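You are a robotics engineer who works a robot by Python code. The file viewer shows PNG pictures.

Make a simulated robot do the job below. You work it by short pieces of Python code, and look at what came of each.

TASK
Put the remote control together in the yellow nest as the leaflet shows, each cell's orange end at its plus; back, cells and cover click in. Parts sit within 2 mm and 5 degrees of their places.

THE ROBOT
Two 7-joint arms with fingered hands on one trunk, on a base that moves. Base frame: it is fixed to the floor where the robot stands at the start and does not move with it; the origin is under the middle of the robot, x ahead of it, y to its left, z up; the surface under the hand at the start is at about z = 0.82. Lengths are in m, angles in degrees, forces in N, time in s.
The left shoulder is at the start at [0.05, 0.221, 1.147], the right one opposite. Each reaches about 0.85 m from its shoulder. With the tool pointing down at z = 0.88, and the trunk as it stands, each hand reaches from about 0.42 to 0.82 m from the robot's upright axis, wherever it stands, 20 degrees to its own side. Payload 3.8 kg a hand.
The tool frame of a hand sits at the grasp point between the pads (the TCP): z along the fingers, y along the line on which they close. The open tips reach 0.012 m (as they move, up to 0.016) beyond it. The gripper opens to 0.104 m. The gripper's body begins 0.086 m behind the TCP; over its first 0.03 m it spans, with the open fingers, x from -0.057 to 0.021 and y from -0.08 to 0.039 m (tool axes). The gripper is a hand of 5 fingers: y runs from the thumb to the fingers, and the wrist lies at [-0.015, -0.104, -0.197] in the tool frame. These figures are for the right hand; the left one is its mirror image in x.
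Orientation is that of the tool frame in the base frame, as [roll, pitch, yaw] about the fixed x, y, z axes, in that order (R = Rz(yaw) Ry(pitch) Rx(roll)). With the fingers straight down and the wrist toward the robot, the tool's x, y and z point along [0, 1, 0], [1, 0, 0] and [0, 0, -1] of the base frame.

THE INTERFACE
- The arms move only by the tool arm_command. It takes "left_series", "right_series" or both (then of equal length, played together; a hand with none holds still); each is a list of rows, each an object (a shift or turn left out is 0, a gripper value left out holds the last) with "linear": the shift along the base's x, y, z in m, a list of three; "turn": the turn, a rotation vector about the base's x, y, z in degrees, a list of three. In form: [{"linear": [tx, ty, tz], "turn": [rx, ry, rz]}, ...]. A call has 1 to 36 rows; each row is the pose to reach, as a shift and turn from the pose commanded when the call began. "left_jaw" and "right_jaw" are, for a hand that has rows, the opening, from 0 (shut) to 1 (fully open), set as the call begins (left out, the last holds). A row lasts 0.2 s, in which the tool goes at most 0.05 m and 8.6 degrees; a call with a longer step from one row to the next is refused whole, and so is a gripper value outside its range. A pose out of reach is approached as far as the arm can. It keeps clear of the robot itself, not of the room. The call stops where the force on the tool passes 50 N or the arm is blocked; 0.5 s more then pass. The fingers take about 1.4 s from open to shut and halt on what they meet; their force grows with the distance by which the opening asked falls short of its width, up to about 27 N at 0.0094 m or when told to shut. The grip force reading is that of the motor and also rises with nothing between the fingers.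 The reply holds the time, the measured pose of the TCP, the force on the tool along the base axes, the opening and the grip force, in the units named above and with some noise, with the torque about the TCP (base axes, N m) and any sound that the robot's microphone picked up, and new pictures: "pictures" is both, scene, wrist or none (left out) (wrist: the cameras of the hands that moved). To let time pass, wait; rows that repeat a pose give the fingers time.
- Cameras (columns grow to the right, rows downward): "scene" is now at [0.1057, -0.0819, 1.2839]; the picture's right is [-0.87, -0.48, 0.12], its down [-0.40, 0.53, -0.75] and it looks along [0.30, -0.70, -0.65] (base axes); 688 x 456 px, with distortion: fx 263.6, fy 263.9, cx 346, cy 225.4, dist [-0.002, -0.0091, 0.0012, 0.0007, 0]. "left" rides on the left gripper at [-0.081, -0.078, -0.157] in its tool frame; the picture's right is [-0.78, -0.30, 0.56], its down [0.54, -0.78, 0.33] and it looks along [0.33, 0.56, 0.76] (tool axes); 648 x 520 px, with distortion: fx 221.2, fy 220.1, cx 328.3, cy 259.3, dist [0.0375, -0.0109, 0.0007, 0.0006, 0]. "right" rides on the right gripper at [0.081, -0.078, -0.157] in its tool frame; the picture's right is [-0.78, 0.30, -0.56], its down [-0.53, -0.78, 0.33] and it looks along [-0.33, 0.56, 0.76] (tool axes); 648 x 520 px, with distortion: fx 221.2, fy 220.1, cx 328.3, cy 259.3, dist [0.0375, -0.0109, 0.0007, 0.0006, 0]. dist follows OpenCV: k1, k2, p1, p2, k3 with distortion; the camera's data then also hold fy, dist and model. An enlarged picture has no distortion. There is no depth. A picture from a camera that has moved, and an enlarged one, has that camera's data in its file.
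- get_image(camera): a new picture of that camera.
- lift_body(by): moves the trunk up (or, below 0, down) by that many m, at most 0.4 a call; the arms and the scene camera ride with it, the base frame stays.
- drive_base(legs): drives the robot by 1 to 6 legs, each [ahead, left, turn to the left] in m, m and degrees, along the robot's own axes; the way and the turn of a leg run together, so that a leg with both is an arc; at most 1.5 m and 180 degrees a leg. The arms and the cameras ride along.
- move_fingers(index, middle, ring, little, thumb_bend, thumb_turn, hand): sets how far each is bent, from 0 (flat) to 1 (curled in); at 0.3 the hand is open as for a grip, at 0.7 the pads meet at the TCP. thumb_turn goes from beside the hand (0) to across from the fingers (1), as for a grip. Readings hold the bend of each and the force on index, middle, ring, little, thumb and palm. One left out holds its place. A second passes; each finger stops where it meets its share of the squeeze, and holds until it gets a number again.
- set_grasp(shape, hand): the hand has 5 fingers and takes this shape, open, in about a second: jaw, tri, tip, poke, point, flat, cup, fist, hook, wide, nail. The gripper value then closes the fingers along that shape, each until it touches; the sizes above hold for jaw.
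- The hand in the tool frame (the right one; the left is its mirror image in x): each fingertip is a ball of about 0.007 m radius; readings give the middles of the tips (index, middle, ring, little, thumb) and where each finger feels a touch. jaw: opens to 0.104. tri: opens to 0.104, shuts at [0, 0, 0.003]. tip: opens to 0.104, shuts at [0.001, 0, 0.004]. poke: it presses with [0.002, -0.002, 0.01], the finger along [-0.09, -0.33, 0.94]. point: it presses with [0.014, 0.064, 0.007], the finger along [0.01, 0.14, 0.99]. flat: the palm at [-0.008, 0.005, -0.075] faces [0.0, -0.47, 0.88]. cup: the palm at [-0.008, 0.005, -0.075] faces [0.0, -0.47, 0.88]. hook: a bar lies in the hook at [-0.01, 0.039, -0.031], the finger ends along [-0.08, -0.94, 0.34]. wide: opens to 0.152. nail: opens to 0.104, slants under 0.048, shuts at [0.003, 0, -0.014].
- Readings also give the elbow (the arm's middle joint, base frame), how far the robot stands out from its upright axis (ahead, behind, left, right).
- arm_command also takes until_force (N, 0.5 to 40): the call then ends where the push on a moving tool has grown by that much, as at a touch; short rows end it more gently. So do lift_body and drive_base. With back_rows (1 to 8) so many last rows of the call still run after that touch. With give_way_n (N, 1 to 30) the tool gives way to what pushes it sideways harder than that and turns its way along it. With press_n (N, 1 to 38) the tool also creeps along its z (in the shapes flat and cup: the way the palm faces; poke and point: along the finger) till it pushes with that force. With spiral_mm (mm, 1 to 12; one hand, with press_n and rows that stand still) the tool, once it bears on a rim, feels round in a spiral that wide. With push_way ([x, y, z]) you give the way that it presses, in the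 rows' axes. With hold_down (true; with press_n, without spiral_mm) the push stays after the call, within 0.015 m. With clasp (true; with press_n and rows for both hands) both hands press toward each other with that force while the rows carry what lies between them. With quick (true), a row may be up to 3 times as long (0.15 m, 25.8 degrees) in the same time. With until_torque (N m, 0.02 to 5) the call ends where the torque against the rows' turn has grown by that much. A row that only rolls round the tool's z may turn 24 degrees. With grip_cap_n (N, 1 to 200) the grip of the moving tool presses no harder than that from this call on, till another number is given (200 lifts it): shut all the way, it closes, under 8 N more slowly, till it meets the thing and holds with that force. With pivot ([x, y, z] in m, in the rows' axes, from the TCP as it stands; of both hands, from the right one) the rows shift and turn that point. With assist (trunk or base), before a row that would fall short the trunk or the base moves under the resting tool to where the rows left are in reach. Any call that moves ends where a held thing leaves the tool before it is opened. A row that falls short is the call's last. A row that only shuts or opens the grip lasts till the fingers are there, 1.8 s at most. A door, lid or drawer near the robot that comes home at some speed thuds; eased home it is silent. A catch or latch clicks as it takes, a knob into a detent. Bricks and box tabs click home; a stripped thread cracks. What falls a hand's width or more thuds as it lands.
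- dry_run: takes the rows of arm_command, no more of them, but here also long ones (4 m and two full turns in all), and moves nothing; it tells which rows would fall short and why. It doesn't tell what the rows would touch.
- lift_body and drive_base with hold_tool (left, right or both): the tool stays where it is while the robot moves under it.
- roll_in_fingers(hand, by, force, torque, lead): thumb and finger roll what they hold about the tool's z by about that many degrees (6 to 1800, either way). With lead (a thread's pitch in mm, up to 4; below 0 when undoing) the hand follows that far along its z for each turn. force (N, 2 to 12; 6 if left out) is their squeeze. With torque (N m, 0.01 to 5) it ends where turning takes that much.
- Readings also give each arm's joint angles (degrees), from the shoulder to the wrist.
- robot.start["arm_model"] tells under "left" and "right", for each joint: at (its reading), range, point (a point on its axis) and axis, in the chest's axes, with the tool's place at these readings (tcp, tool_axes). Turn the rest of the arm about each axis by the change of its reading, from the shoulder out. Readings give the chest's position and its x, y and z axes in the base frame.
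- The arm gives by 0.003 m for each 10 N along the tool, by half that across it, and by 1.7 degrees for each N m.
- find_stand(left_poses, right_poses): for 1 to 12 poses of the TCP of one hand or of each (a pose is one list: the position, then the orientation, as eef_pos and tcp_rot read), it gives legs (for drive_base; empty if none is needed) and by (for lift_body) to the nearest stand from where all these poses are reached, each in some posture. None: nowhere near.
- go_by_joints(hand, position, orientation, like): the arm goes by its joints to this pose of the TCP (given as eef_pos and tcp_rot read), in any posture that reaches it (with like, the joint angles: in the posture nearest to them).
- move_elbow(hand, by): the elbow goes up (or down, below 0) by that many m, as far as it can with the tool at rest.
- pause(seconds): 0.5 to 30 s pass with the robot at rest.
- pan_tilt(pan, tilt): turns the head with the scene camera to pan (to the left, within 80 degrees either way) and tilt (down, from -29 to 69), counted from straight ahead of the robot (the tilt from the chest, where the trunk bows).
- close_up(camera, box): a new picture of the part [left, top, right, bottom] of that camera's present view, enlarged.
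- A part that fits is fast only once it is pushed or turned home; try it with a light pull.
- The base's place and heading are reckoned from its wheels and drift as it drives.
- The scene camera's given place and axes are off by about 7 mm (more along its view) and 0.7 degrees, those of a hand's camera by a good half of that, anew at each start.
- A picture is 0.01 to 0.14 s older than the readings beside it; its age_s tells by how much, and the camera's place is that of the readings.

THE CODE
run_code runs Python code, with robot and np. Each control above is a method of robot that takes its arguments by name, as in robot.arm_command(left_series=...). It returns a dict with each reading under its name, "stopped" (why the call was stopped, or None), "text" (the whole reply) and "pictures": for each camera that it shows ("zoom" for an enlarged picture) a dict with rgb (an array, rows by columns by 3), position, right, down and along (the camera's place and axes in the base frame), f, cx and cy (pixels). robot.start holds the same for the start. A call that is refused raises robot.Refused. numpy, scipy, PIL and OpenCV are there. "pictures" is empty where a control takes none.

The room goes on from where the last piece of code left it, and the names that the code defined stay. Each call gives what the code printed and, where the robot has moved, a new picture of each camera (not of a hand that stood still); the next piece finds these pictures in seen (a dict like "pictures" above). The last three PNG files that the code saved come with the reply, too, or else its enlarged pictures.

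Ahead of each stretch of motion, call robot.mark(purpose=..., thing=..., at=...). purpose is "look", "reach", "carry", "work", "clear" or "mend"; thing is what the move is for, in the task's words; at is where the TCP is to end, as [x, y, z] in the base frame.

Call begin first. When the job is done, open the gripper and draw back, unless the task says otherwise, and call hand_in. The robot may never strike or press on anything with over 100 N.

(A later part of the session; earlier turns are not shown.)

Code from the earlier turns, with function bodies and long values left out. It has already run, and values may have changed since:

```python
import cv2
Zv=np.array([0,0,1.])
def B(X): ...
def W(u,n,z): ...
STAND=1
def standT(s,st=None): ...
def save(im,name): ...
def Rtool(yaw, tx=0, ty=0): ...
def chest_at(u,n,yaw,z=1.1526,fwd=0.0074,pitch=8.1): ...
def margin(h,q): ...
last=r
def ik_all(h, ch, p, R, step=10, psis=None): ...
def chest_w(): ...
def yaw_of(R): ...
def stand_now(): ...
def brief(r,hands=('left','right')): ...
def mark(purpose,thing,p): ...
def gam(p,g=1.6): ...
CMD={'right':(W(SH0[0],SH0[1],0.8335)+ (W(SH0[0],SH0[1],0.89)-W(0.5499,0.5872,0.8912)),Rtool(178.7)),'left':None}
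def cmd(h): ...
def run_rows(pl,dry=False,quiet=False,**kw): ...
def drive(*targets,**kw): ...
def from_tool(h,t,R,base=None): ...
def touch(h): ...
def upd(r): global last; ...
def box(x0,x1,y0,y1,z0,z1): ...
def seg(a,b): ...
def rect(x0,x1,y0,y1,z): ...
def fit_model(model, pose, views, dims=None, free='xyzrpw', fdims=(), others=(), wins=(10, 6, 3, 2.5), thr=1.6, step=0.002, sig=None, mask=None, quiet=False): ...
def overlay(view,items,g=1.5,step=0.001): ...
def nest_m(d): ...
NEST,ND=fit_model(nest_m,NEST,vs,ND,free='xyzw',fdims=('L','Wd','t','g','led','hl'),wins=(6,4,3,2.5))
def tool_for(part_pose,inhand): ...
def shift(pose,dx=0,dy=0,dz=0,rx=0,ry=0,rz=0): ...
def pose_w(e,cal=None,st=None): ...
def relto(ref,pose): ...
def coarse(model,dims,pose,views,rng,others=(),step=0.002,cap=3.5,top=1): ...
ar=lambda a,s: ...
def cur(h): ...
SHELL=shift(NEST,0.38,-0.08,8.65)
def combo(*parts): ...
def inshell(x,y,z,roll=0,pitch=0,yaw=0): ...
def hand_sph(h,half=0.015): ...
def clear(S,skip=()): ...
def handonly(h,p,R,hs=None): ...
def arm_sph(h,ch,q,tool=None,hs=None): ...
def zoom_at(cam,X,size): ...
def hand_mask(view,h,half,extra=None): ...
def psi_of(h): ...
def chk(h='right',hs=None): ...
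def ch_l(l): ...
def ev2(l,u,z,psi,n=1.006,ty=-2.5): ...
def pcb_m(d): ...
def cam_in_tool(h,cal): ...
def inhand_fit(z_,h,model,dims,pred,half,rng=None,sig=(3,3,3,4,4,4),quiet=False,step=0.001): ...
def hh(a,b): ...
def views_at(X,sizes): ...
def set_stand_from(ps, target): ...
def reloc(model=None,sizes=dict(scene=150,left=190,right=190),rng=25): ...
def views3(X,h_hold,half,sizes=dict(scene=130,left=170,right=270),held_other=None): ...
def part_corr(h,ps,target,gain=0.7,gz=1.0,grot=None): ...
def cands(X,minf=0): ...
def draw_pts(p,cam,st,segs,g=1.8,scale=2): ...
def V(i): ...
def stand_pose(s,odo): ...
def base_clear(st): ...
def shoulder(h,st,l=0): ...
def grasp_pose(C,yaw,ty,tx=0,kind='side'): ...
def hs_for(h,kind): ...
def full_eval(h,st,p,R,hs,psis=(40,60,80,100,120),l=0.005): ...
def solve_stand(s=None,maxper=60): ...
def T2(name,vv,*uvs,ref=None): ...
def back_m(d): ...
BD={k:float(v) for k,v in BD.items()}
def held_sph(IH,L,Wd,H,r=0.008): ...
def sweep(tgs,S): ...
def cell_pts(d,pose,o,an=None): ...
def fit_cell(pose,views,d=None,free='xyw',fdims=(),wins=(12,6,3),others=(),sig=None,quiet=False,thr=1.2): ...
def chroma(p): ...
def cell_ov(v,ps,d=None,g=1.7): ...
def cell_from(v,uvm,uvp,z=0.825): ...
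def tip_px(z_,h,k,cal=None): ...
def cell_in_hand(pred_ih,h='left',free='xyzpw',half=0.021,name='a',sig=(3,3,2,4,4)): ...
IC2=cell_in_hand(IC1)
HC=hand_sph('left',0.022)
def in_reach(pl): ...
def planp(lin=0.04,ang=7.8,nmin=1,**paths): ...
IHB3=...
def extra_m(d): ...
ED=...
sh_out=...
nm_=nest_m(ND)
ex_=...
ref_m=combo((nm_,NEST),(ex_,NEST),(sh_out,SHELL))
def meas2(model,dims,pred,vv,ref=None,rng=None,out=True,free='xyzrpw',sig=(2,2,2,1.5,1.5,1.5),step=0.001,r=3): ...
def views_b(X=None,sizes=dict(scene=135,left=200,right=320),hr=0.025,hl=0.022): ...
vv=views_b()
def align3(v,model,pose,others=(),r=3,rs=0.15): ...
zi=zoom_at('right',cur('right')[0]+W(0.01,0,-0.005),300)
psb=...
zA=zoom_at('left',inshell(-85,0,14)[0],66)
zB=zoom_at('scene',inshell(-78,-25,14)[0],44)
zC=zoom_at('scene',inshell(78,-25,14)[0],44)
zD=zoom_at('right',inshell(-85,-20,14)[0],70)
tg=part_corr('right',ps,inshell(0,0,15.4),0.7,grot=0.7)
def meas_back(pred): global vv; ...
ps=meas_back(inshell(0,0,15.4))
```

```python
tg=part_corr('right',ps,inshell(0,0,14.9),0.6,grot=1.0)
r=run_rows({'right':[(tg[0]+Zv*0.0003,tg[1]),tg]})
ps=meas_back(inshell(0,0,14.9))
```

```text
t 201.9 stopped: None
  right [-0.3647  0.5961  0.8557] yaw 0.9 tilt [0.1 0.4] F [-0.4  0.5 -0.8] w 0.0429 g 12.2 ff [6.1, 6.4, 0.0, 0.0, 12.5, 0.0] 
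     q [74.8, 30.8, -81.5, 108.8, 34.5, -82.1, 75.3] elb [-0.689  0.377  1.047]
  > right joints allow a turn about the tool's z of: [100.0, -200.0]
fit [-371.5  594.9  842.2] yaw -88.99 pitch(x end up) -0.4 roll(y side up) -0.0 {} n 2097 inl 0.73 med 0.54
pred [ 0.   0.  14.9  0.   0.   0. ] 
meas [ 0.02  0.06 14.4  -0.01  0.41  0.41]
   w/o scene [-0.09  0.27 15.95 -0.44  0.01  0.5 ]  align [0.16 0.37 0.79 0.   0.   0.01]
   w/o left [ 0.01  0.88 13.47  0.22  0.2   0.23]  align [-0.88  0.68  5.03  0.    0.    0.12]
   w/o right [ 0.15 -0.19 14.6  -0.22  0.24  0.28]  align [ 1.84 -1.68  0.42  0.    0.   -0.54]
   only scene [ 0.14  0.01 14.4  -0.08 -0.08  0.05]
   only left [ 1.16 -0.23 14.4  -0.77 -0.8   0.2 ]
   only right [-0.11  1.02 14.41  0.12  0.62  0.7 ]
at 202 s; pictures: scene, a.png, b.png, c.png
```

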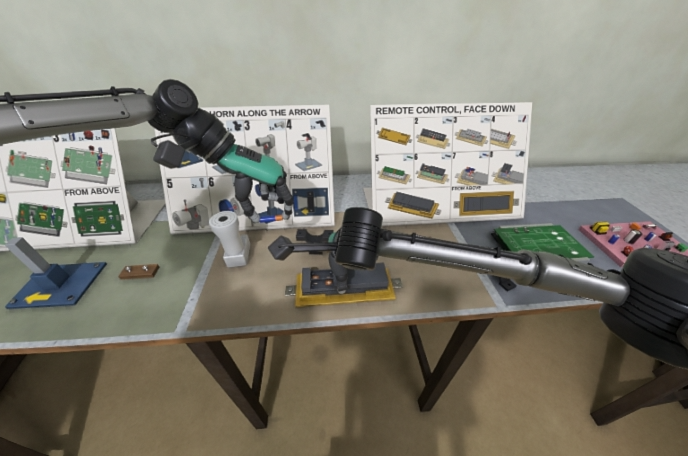

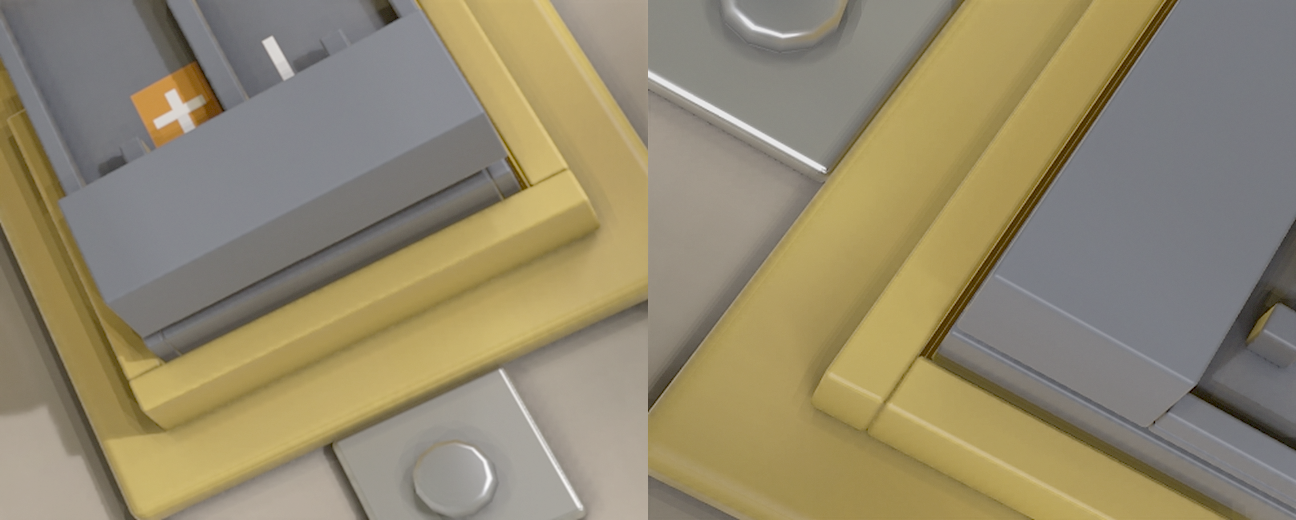

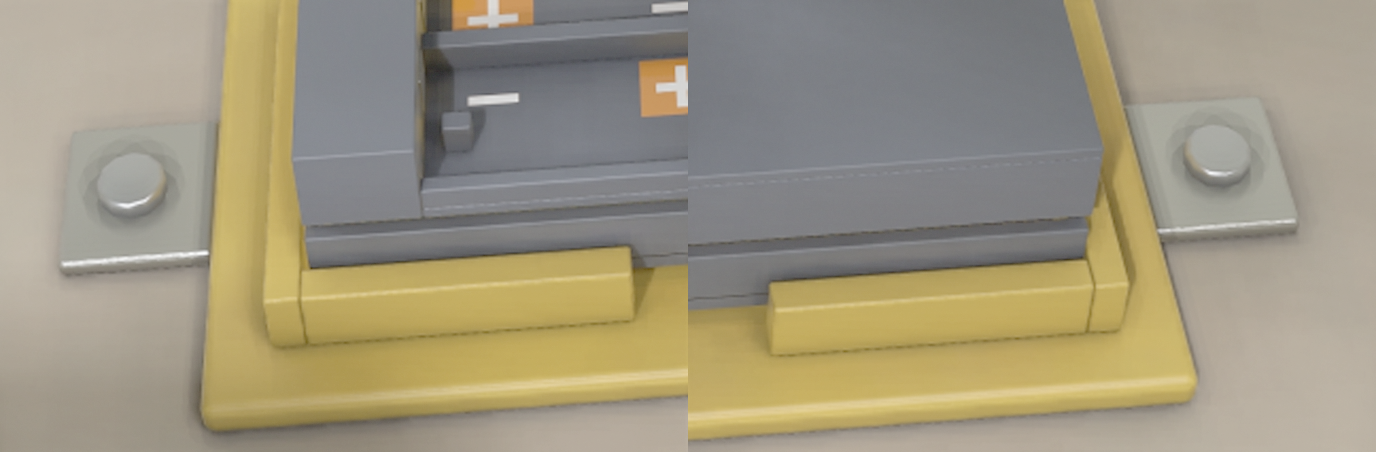

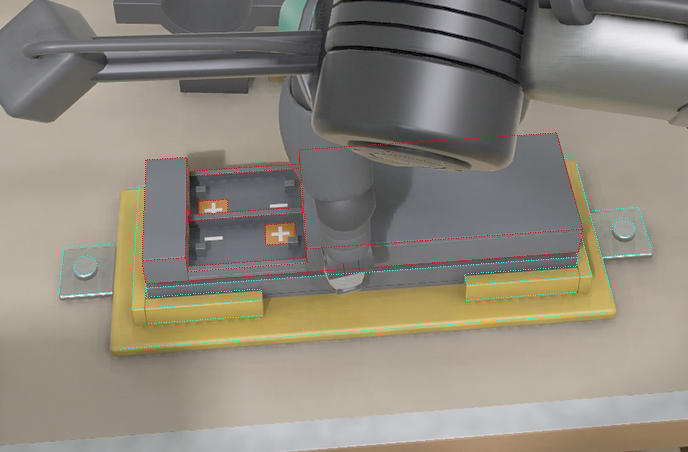

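```python
b=cmd('right'); z0=cur('right')[0][2]
r=run_rows({'right':[(b[0]-Zv*dz,b[1]) for dz in np.arange(0.0007,0.0057,0.0007)]},until_force=3.0); touch('right'); print('sank',1000*(z0-cur('right')[0][2]),last['right_ft_torque'])
ps=meas_back(inshell(0,0,max(11.5,15-1000*(z0-cur('right')[0][2]))))
```

```text
t 203.8 stopped: stopped in row 7 (right hand): the force on the tool changed by as much as was asked; the commanded pose now lies on the row's line, as far along as the tool got
  right [-0.364   0.5954  0.8526] yaw 0.9 tilt [0.1 0.4] F [ 0.9 -0.2  1.1] w 0.0434 g 11.7 ff [6.2, 6.2, 0.0, 0.0, 12.4, 0.1] 
     q [74.5, 30.5, -81.6, 108.6, 34.1, -82.0, 75.4] elb [-0.691  0.375  1.044]
  > right joints allow a turn about the tool's z of: [100.0, -190.0]
  > stopped in row 7 (right hand): the force on the tool changed by as much as was asked; the commanded pose now lies on the row's line, as far along as the tool got
right tips [[0.0083, 0.0284, 0.0042], [-0.0093, 0.0286, 0.0045], [-0.025, -0.0037, -0.0646], [-0.0374, -0.0058, -0.0701], [0.0004, -0.0326, 0.0026]] ['right_touch: [[0.0092, 0.0231, 0.0038], [-0.0091, 0.0229, 0.0033], -, -, [-0.0001, -0.0275, 0.0026]]']
sank 3.129422115237479 [-0.01, -0.02, -0.02]
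fit [-371.   594.4  841.3] yaw -89.08 pitch(x end up) 0.2 roll(y side up) 0.2 {} n 2045 inl 0.79 med 0.51
pred [ 0.    0.   11.87  0.    0.    0.  ] 
meas [-0.51 -0.48 13.49  0.16 -0.22  0.32]
   w/o scene [-0.46 -0.23 11.93  1.05  0.31  0.26]  align [ 0.11 -0.38  0.61  0.    0.    0.02]
   w/o left [-0.51 -0.95 14.11  0.04  0.03  0.41]  align [-0.93  0.74  4.95  0.    0.    0.17]
   w/o right [-0.66 -0.33 13.33  0.15 -0.23  0.24]  align [1.13 0.42 0.01 0.   0.   0.07]
   only scene [-0.62 -0.38 13.49  0.22 -0.24  0.22]
   only left [-1.25 -0.49 13.48  0.28  0.14  0.42]
   only right [-0.41 -0.82 13.49  0.45  0.02  0.26]
at 204 s; pictures: scene, a.png, b.png, c.png
```

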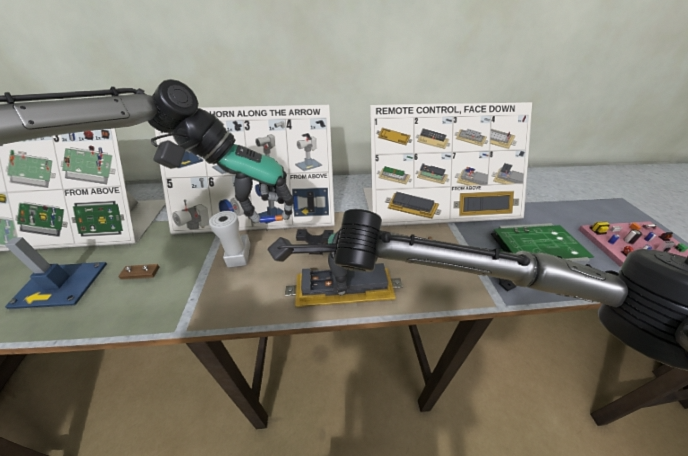

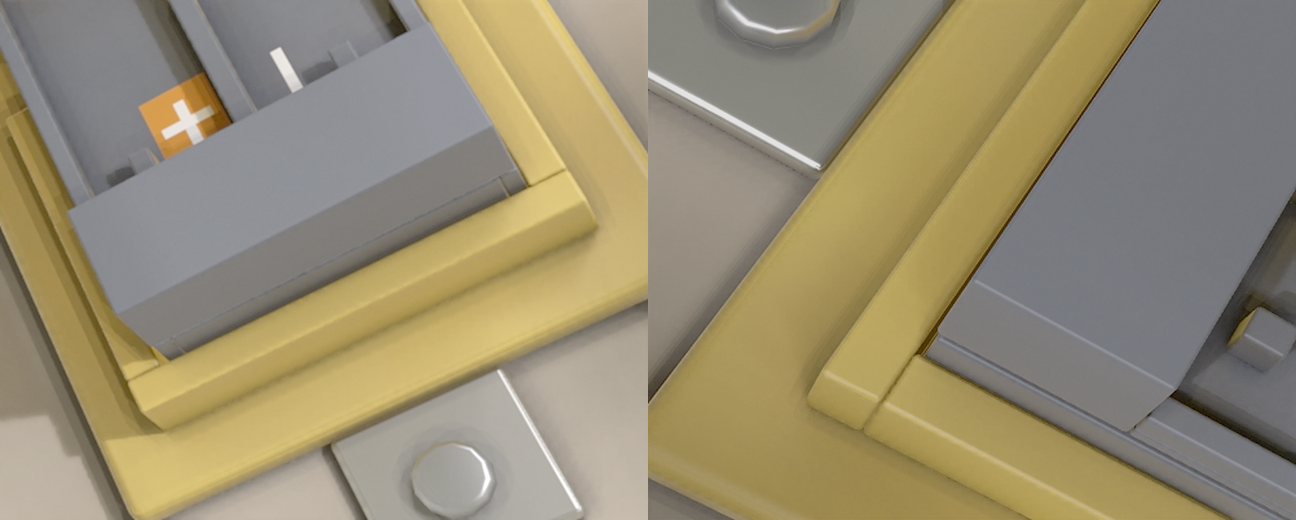

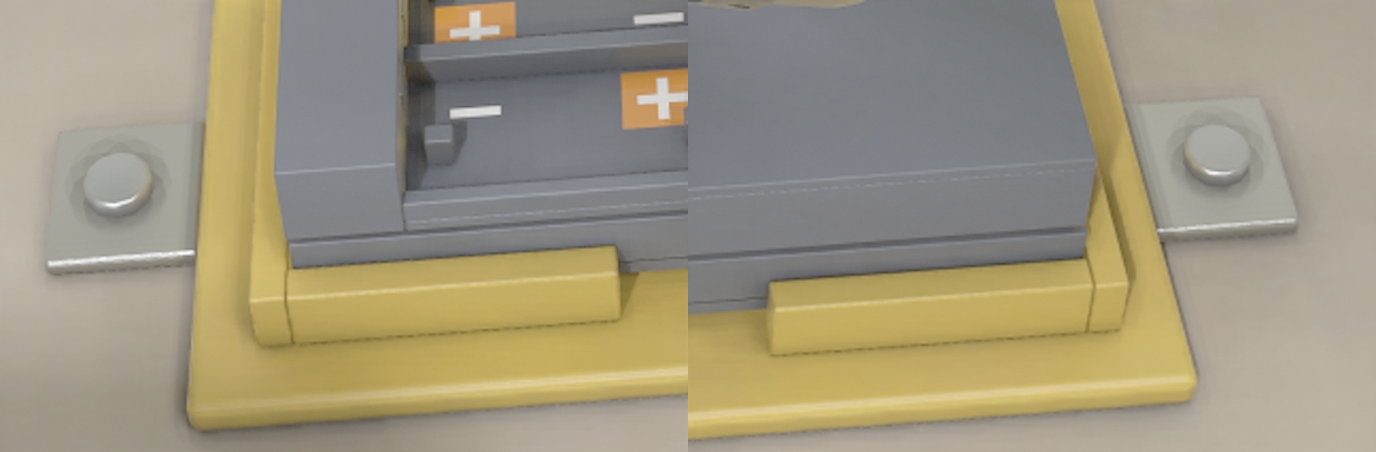

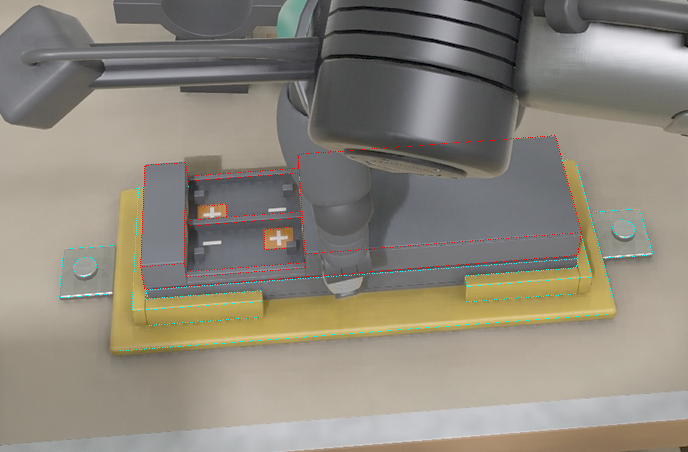

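```python
mark('work','back',cur('right')[0]-Zv*0.002)
b=cur('right'); CMD['right']=b
r=run_rows({'right':[b]+[(b[0]-Zv*dz,b[1]) for dz in np.arange(0.001,0.0125,0.001)]},until_force=18,grip_cap_n=25,right_jaw=0.0); touch('right'); print(r['text'].split('\n')[-3:],last['right_ft_torque'])
ps=meas_back(inshell(-0.4,-0.3,12))
```

```text
t 206.6 stopped: None
  right [-0.3637  0.5959  0.8501] yaw 1.0 tilt [-0.5  0.7] F [ 1.8  1.2 18.1] w 0.0391 g 25.1 ff [13.6, 13.6, 0.0, 0.1, 26.4, 0.0] 
     q [74.0, 30.7, -81.7, 108.5, 33.3, -81.3, 75.5] elb [-0.691  0.376  1.042]
  > right joints allow a turn about the tool's z of: [100.0, -190.0]
  > heard: snap
right tips [[0.0086, 0.0265, 0.0043], [-0.0106, 0.027, 0.0045], [-0.025, -0.0037, -0.0646], [-0.0374, -0.0058, -0.0701], [-0.0003, -0.0305, 0.0028]] ['right_touch: [[0.0077, 0.0226, 0.0045], [-0.0099, 0.0228, 0.0041], -, -, [0.0007, -0.0266, 0.0026]]']
['chest axes: [[0.3592, -0.9229, -0.1384], [0.9319, 0.3627, -0.0001], [0.0503, -0.1289, 0.9904]]', 'head pan, tilt: [-3.1, 32.0]', 'heard: snap'] [0.07, 0.0, -0.02]
fit [-371.1  594.5  839.9] yaw -89.50 pitch(x end up) 0.0 roll(y side up) -0.0 {} n 2027 inl 0.77 med 0.47
pred [-0.4 -0.3 12.   0.   0.   0. ] 
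meas [-0.38 -0.3  12.03 -0.   -0.01 -0.1 ]
   w/o scene [-0.49 -0.26 13.07 -0.27 -0.45  0.02]  align [ 0.04 -0.45  0.57  0.    0.    0.01]
   w/o left [-0.32  0.23 11.55  0.32 -0.06 -0.05]  align [-0.95  0.58  4.92  0.    0.    0.22]
   w/o right [-0.37 -0.37 12.04  0.01 -0.05 -0.08]  align [ 1.09 -1.99 -0.14  0.    0.   -0.5 ]
   only scene [-0.33 -0.33 12.03  0.03  0.01 -0.05]
   only left [-1.33 -0.17 12.03  1.62  0.84  0.32]
   only right [-0.35  0.39 12.03  0.17  0.06  0.35]
at 207 s; pictures: scene, right, a.png, b.png, c.png
```

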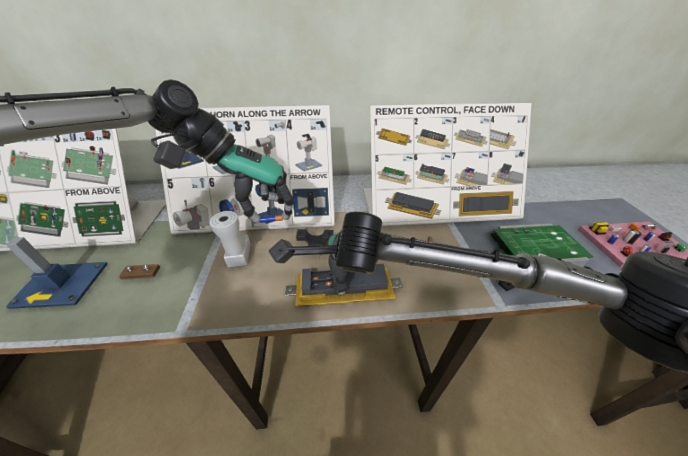

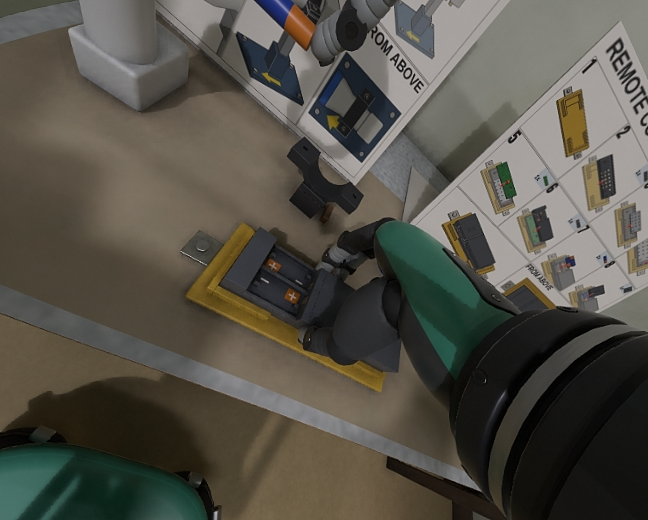

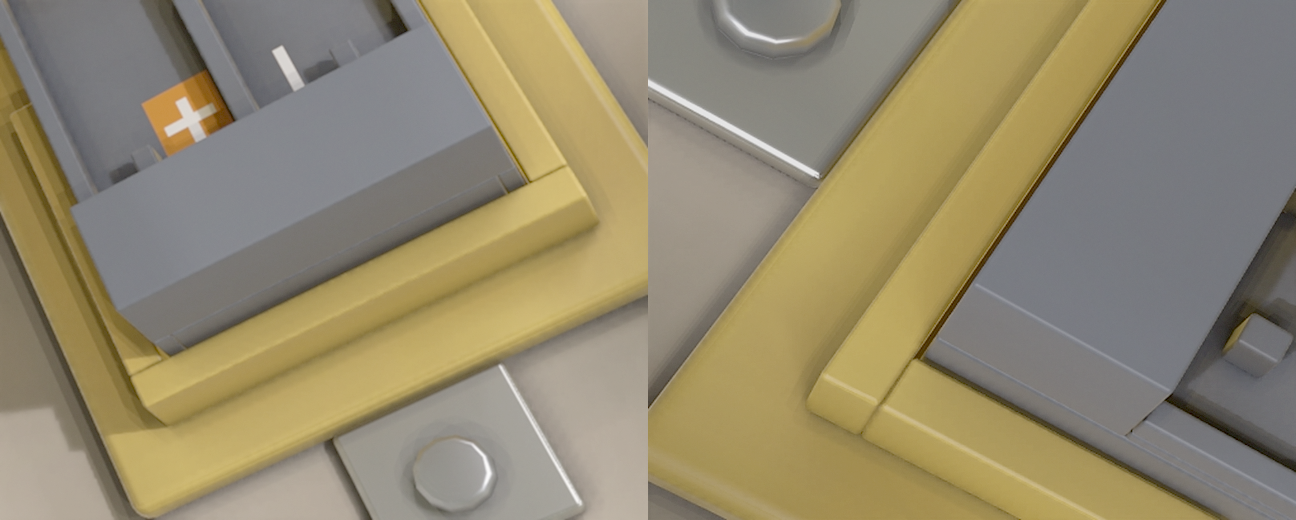

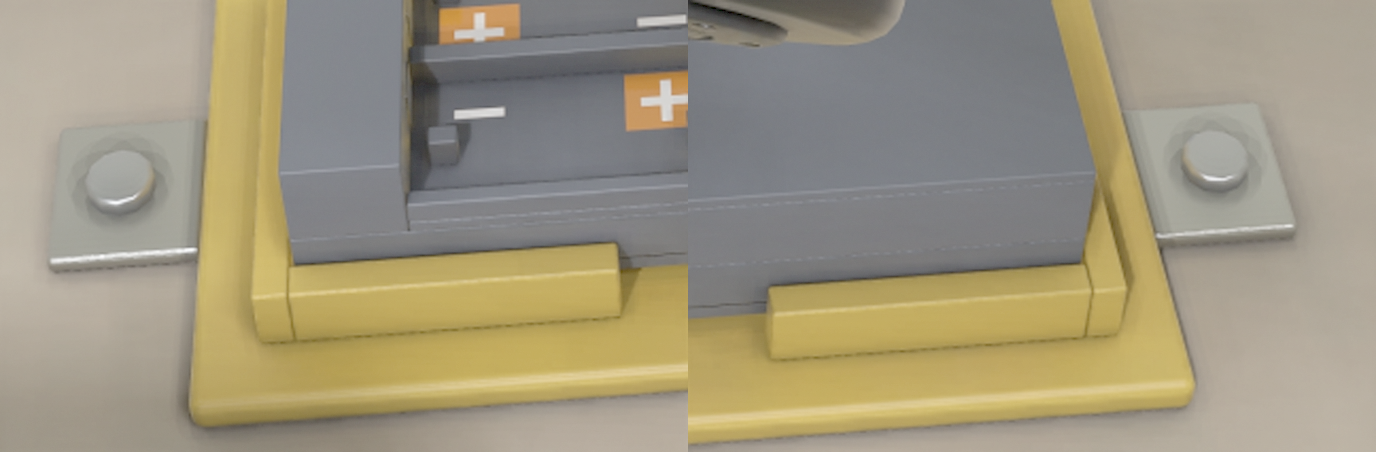

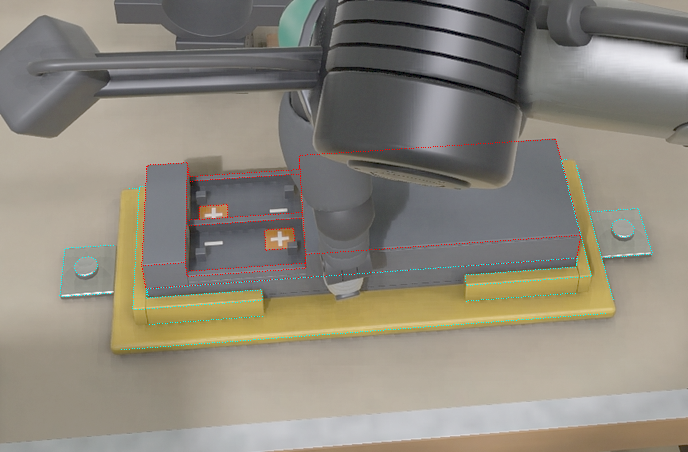

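```python
BKP=inshell(-0.37,-0.33,12.0,yaw=-0.07)
b0=b
r=run_rows({'right':[(b0[0]+Zv*dz,b0[1]) for dz in (-0.008,-0.004,-0.0015,0.0,0.001,0.0015,0.0015)]}); touch('right'); print(last.get('right_mean force'))
zB=zoom_at('scene',inshell(-60,-25,12)[0],60); zC=zoom_at('scene',inshell(60,-25,12)[0],60); save(np.hstack([gam(zB,2.0),gam(zC,2.0)]),'b')
vv=views_b(); ps=meas2(back_m,BD,shift(BKP,0,0,2),vv[:2],out=False,free='xyzpw')
```

```text
t 208.1 stopped: None
  right [-0.364   0.597   0.8511] yaw 1.1 tilt [0.5 0.3] F [ 0.1 -1.8 11.7] w 0.0391 g 24.9 ff [12.5, 12.6, 0.0, 0.0, 26.7, 0.0] 
     q [74.1, 30.3, -81.3, 107.9, 34.3, -81.8, 74.6] elb [-0.686  0.374  1.043]
  > right joints allow a turn about the tool's z of: [100.0, -190.0]
right tips [[0.0086, 0.0265, 0.0043], [-0.0094, 0.0268, 0.0032], [-0.025, -0.0037, -0.0646], [-0.0374, -0.0058, -0.0701], [0.0, -0.0325, 0.0037]] ['right_touch: [[0.008, 0.0235, 0.0046], [-0.01, 0.0227, 0.0025], -, -, [-0.0005, -0.0268, 0.0032]]']
[0.07, 0.05, -0.05]
fit [-371.1  594.6  839.9] yaw -89.51 pitch(x end up) 0.1 roll(y side up) -0.0 {} n 1391 inl 0.78 med 0.39
pred [-0.37 -0.33 14.    0.    0.   -0.07] 
meas [-0.37 -0.28 12.09 -0.   -0.09 -0.11]
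   w/o scene [ 1.38 -0.36  7.72  0.    0.19 -0.19]  align [ 0.16 -0.46  0.55  0.    0.   -0.  ]
   w/o left [-0.33 -0.16 11.99 -0.   -0.09 -0.13]  align [-1.42  0.81  5.51  0.    0.    0.21]
at 208 s; pictures: scene, b.png
```

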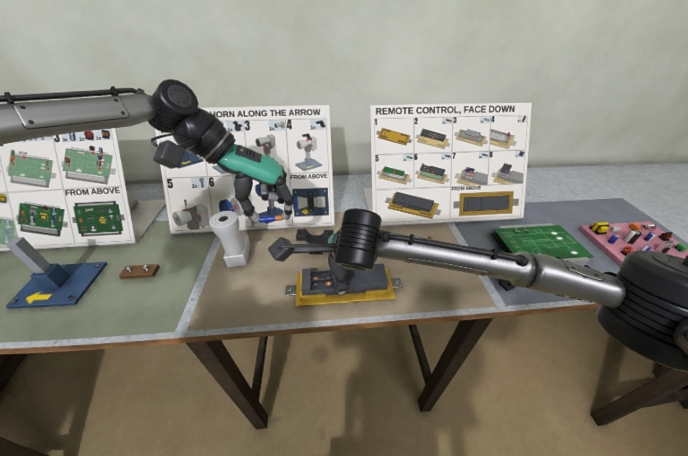

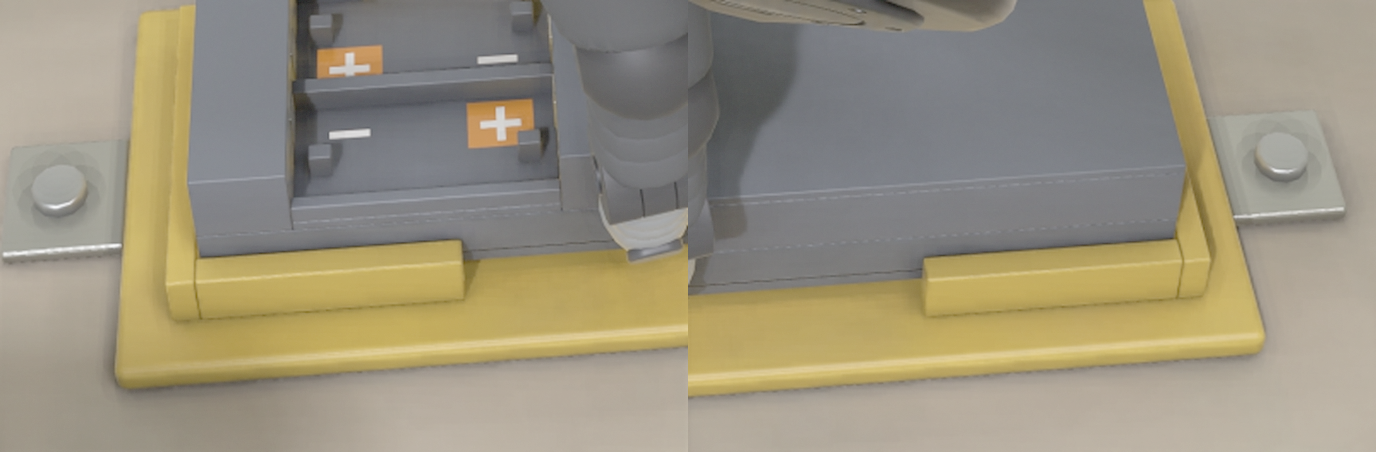

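```python
def raw(h,ds,quiet=False,**kw):
    Rs,_=standT(STAND); r=upd(robot.arm_command(**{h+'_series':[{'linear':[float(x) for x in Rs.T@np.array(d)]} for d in ds]},**kw)); CMD[h]=None
    if not quiet: brief(r,(h,))
    return r
r=raw('right',[Zv*dz for dz in (0.003,0.006,0.008,0.009,0.009,0.009)]); touch('right'); print(r.get('right_mean force'))
zB=zoom_at('scene',inshell(-60,-25,12)[0],60); zC=zoom_at('scene',inshell(60,-25,12)[0],60); save(np.hstack([gam(zB,2.0),gam(zC,2.0)]),'b')
```

```text
t 209.4 stopped: None
  right [-0.3642  0.5955  0.8532] yaw 1.1 tilt [0.9 0.2] F [ 0.7  0.4 -1.2] w 0.0389 g 25.4 ff [12.5, 11.9, 0.0, 0.1, 23.7, 0.1] 
     q [74.2, 30.3, -81.0, 108.1, 34.9, -82.4, 74.4] elb [-0.692  0.38   1.046]
  > right joints allow a turn about the tool's z of: [100.0, -190.0]
right tips [[0.0086, 0.0265, 0.0043], [-0.0102, 0.0272, 0.0044], [-0.025, -0.0037, -0.0646], [-0.0374, -0.0058, -0.0701], [0.0001, -0.031, 0.003]] ['right_touch: [[0.0079, 0.0229, 0.0047], [-0.0098, 0.0236, 0.0038], -, -, [0.0001, -0.0265, 0.0031]]']
[0.94, -0.36, -0.36]
at 209 s; pictures: scene, b.png
```

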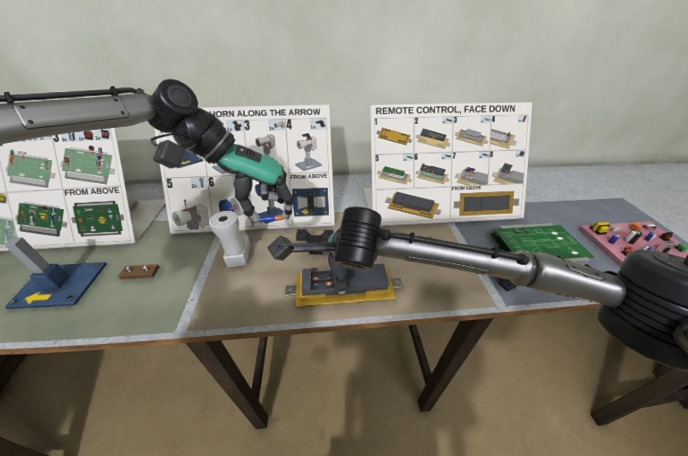

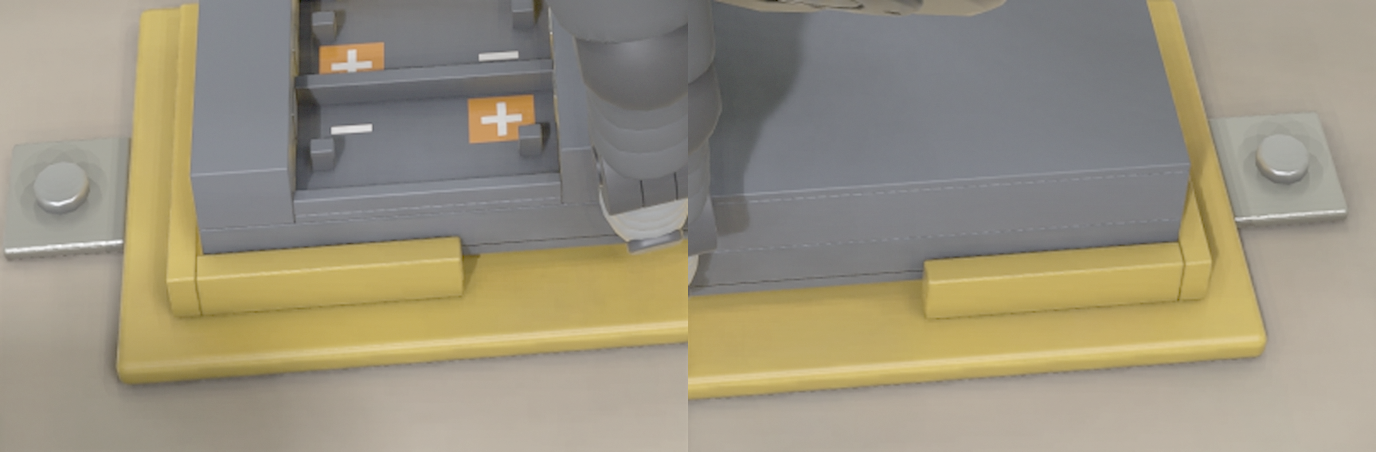

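```python
r=raw('right',[-Zv*dz for dz in (0.0007,0.0014,0.0021,0.0028,0.0035,0.0042)],until_force=2.0)
Ro=(W(-0.475,0.665,0.95),Rtool(80))
mark('clear','back',Ro[0])
r=raw('right',[Zv*0,Zv*0],right_jaw=0.66,grip_cap_n=12); touch('right')
IC4=cell_in_hand(IC2,name='c'); 
print(psi_of('left'))
def cell_target(y,z,flip=False): 
    p=shift(BKP,-45.5,y,z); return shift(p,0,0,0,0,0,180) if flip else p
IC=(np.array([-0.0002,-0.0005,0.0072]),IC2[1])
tgL=tool_for(cell_target(-7.15,14.5+4.92+8),IC); print(B(tgL[0]),yaw_of(tgL[1]),tgL[1].round(3))
for psi,q in ik_all('left',chest_w(),*tgL,psis=(20,40,60,80,100,120)):
    if q[5]<0: print(psi,q.round(0),margin('left',q).min().round(0))
b=cmd('right')
pl=planp(right=[(b[0]+Zv*0.045,b[1]),(W(-0.43,0.62,0.93),Rtool(35)),Ro],left=[(W(-0.26,0.645,0.96),Rtool(-86)),(tgL[0]+Zv*0.04,tgL[1]),tgL])
print([round(1000*hh(handonly('left',*a,HC),handonly('right',*b_,hand_sph('right',0.035)))) for a,b_ in zip(pl['left'],pl['right'])],[round(1000*clear(handonly('right',*a,hand_sph('right',0.035)),skip=('table',))[0]) for a in pl['right']])
print(in_reach(pl))
```

```text
t 210.7 stopped: stopped in row 4 (right hand): the force on the tool changed by as much as was asked; the commanded pose now lies on the row's line, as far along as the tool got
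  right [-0.3642  0.5953  0.8532] yaw 1.0 tilt [0.9 0.2] F [ 0.8  2.9 -0.3] w 0.0389 g 24.8 ff [13.2, 12.4, 0.0, 0.0, 22.9, 0.0] 
     q [74.2, 30.3, -80.9, 108.2, 34.7, -82.5, 74.5] elb [-0.687  0.376  1.044]
  > right joints allow a turn about the tool's z of: [100.0, -190.0]
  > stopped in row 4 (right hand): the force on the tool changed by as much as was asked; the commanded pose now lies on the row's line, as far along as the tool got
t 212.6 stopped: None
  right [-0.3643  0.5946  0.8522] yaw 1.1 tilt [1.  0.2] F [-0.4 -0.2 -0.1] w 0.0708 g 0.1 ff [0.0, 0.0, 0.1, 0.0, 0.1, 0.1] 
     q [74.1, 30.5, -80.9, 108.3, 34.8, -82.4, 74.4] elb [-0.691  0.377  1.044]
  > right joints allow a turn about the tool's z of: [100.0, -190.0]
right tips [[0.0089, 0.0415, 0.0045], [-0.0077, 0.0424, 0.0042], [-0.0252, -0.0072, -0.0558], [-0.0364, -0.0073, -0.0617], [0.0003, -0.0431, 0.0032]] []
cell [-234.5  659.7  959.6] yaw -86.72 pitch(x end up) 0.7 roll(y side up) 0.5 {} n 85 inl 0.95 med 0.24
in tool [-0.4 -1.4  5.6] axis [-0.037  0.999 -0.013]
(np.float64(109.23445832690925), np.float64(0.517686876029335))
[-0.3262  0.5872  0.8744] -89.40329207887164 [[ 0.373 -0.928 -0.001]
 [-0.928 -0.373  0.004]
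 [-0.004 -0.    -1.   ]]
20 [ 43.   9. -23.  92.  55. -99. -49.] 16.0
40 [ 51.  22. -38.  92.  70. -87. -43.] 28.0
60 [ 64.  32. -57.  92.  85. -74. -40.] 41.0
80 [ 81.  38. -80.  92. 100. -60. -40.] 52.0
100 [ 100.   37. -105.   92.  117.  -47.  -46.] 42.0
120 [ 116.   30. -127.   92.  142.  -37.  -59.] 20.0
[71, 53, 47, 47, 49, 54, 58, 54, 51, 52, 58, 64, 68] [151, 157, 160, 162, 161, 158, 154, 147, 141, 135, 130, 127, 125]
left hand would fall short: row 13 (row 13: joint 1, 2 at its end (1 is at the shoulder); short by 0.006 m and 0.0 degrees; another posture of the arm reaches the last pose; with assist the robot looks for a place from which the rows are in reach)
False
at 213 s; pictures: scene, right, c.png
```

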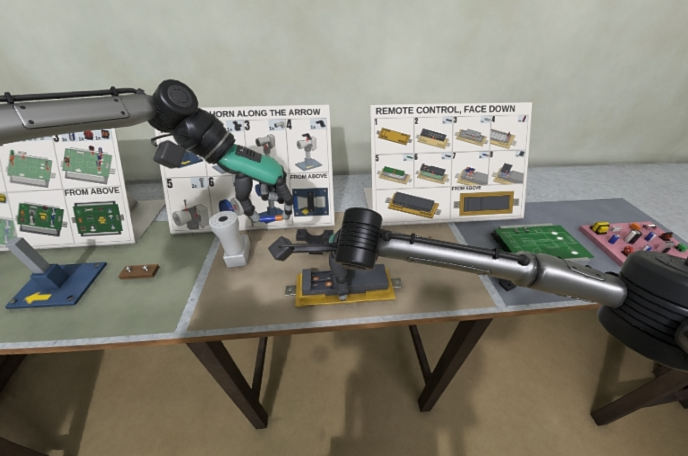

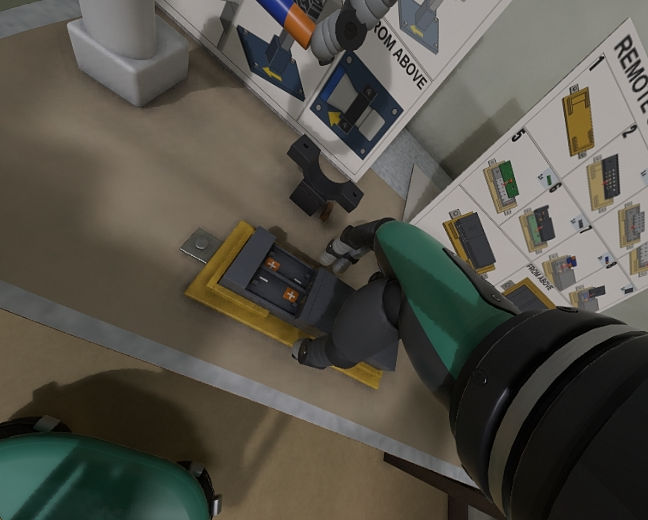

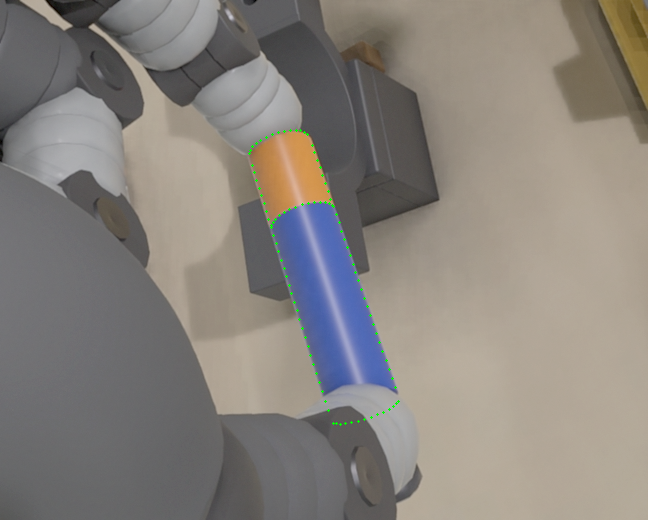

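```python
st=stand_now(); low=tool_for(cell_target(-7.15,14.5+4.92-10),IC)
for du,dn in ((0,0),(-0.04,0),(-0.07,0),(-0.10,0),(-0.07,0.04),(-0.10,0.04),(-0.13,0.03)):
    s2=(st[0]+du,st[1]+dn,st[2]); c=chest_at(*s2,z=1.158); out=[]
    for P in (tgL,low):
        o=[(margin('left',q).min().round(0),psi,q.round(0)) for psi,q in ik_all('left',c,*P,psis=range(90,150,3)) if q[5]<0 and q[1]>87]
        out.append(max(o,key=lambda t:t[0]) if o else None)
    print((du,dn),round(base_clear(s2),3),out)
```

```text
(0, 0) 0.204 [None, None]
(-0.04, 0) 0.223 [(np.float64(1.0), 120, array([-63., 146.,  51.,  93., 143., -39., -64.])), (np.float64(0.0), 120, array([-66., 146.,  51.,  92., 143., -37., -65.]))]
(-0.07, 0) 0.218 [(np.float64(4.0), 120, array([-62., 142.,  50.,  94., 145., -40., -67.])), (np.float64(3.0), 123, array([-62., 144.,  46.,  93., 149., -38., -71.]))]
(-0.1, 0) 0.209 [(np.float64(7.0), 123, array([-59., 140.,  44.,  94., 150., -41., -74.])), (np.float64(5.0), 123, array([-61., 140.,  45.,  93., 149., -40., -75.]))]
(-0.07, 0.04) 0.181 [(np.float64(8.0), 120, array([-58., 138.,  46., 104., 140., -35., -63.])), (np.float64(7.0), 123, array([-58., 140.,  43., 103., 144., -33., -67.]))]
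(-0.1, 0.04) 0.171 [(np.float64(11.0), 123, array([-54., 136.,  41., 105., 146., -36., -70.])), (np.float64(9.0), 123, array([-57., 136.,  41., 104., 146., -35., -71.]))]
(-0.13, 0.03) 0.174 [(np.float64(13.0), 123, array([-53., 133.,  39., 102., 148., -40., -75.])), (np.float64(12.0), 126, array([-54., 135.,  36., 101., 152., -37., -79.]))]
at 213 s; pictures: none, as the robot has not moved
```

```python
Ro=(W(-0.395,0.625,0.95),Rtool(80)); b=cmd('right')
pl=planp(right=[(b[0]+Zv*0.05,b[1]),Ro])
HR=hand_sph('right',0.036); hd=[round(1000*hh(handonly('left',*cur('left'),HC),handonly('right',*b_,HR))) for b_ in pl['right']]; print(hd)
if in_reach(pl) and min(hd)>25:
    mark('clear','back',Ro[0]); r=run_rows(pl)
    st=stand_now(); s2=(st[0]-0.09,st[1]+0.04,st[2])
    A_=arm_sph('left',chest_w(),np.array(last['left_joint angles']),cur('left'),HC); A2=arm_sph('right',chest_w(),np.array(last['right_joint angles']),cur('right'),HR)
    c1=sweep([s2],np.vstack(list(A_.values()))); c2=sweep([s2],np.vstack(list(A2.values()))); print(c1,c2)
    if min(c1[0][0],c2[0][0])>25:
        mark('carry','cell',tgL[0]); r=drive(s2); touch('left')
        full_m=combo((nm_,NEST),(ex_,NEST),(back_m(BD),BKP))
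        vv=reloc(model=full_m,rng=15)
```

```text
[77, 69, 66, 65, 63, 61, 60, 58, 57, 56, 57, 58, 59]
t 215.7 stopped: None
  right [-0.3944  0.6267  0.9505] yaw 79.9 tilt [-0.1 -0.2] F [-0.9  0.4  0. ] w 0.0708 g 0.1 ff [0.0, 0.0, 0.0, 0.0, 0.0, 0.0] 
     q [81.8, 35.2, -67.4, 87.2, 96.3, -70.8, -35.0] elb [-0.713  0.38   1.088]
  > right joints allow a turn about the tool's z of: [220.0, -80.0]
((42, 'horn'), (114, 'L2')) ((124, 'L3'), (124, 'L3'))
t 217.5 stopped: None
  left [-0.3299  0.6997  0.966 ] yaw -84.6 tilt [-0.1  0.2] F [ 0.3 -0.8  0.3] w 0.0393 g 6.2 ff [5.8, 0.0, 0.0, 0.0, 5.8, 0.0] 
     q [-63.7, 140.8, 64.8, 78.6, 138.7, -57.7, -60.3] elb [-0.055  0.426  1.21 ]
  right [-0.4867  0.6662  0.9509] yaw 79.7 tilt [-0.  -0.1] F [0.9 0.  0.1] w 0.0708 g 0.1 ff [0.0, 0.0, 0.0, 0.0, 0.0, 0.0] 
     q [81.7, 35.2, -67.4, 87.2, 96.4, -70.8, -34.9] elb [-0.807  0.418  1.086]
stand [-0.432  0.129 -1.654] out [0.631, 0.333, 0.463, 0.443]
left tips [[-0.0003, 0.028, 0.0041], [0.0092, -0.0021, -0.0581], [0.0251, -0.004, -0.0653], [0.0373, -0.0049, -0.0715], [0.0001, -0.0273, 0.0032]] ['left_touch: [[0.0004, 0.022, 0.0034], -, -, -, [0.0008, -0.0221, 0.0028]]']
fit [-372.1  595.2  827.1] yaw -89.31 pitch(x end up) 0.0 roll(y side up) 0.0 {} n 2382 inl 0.68 med 0.61
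offset [ 0.66  0.38 -0.71  0.    0.    0.08]
scene [-0.03 -0.53  0.    0.    0.    0.03]
left [ 1.63  0.27  0.    0.    0.   -0.03]
right [ 0.17 -0.2   0.    0.    0.   -0.01]
stand [-0.4304  0.1288 -1.7388]
at 217 s; pictures: scene, right, left, a.png, b.png, c.png
```

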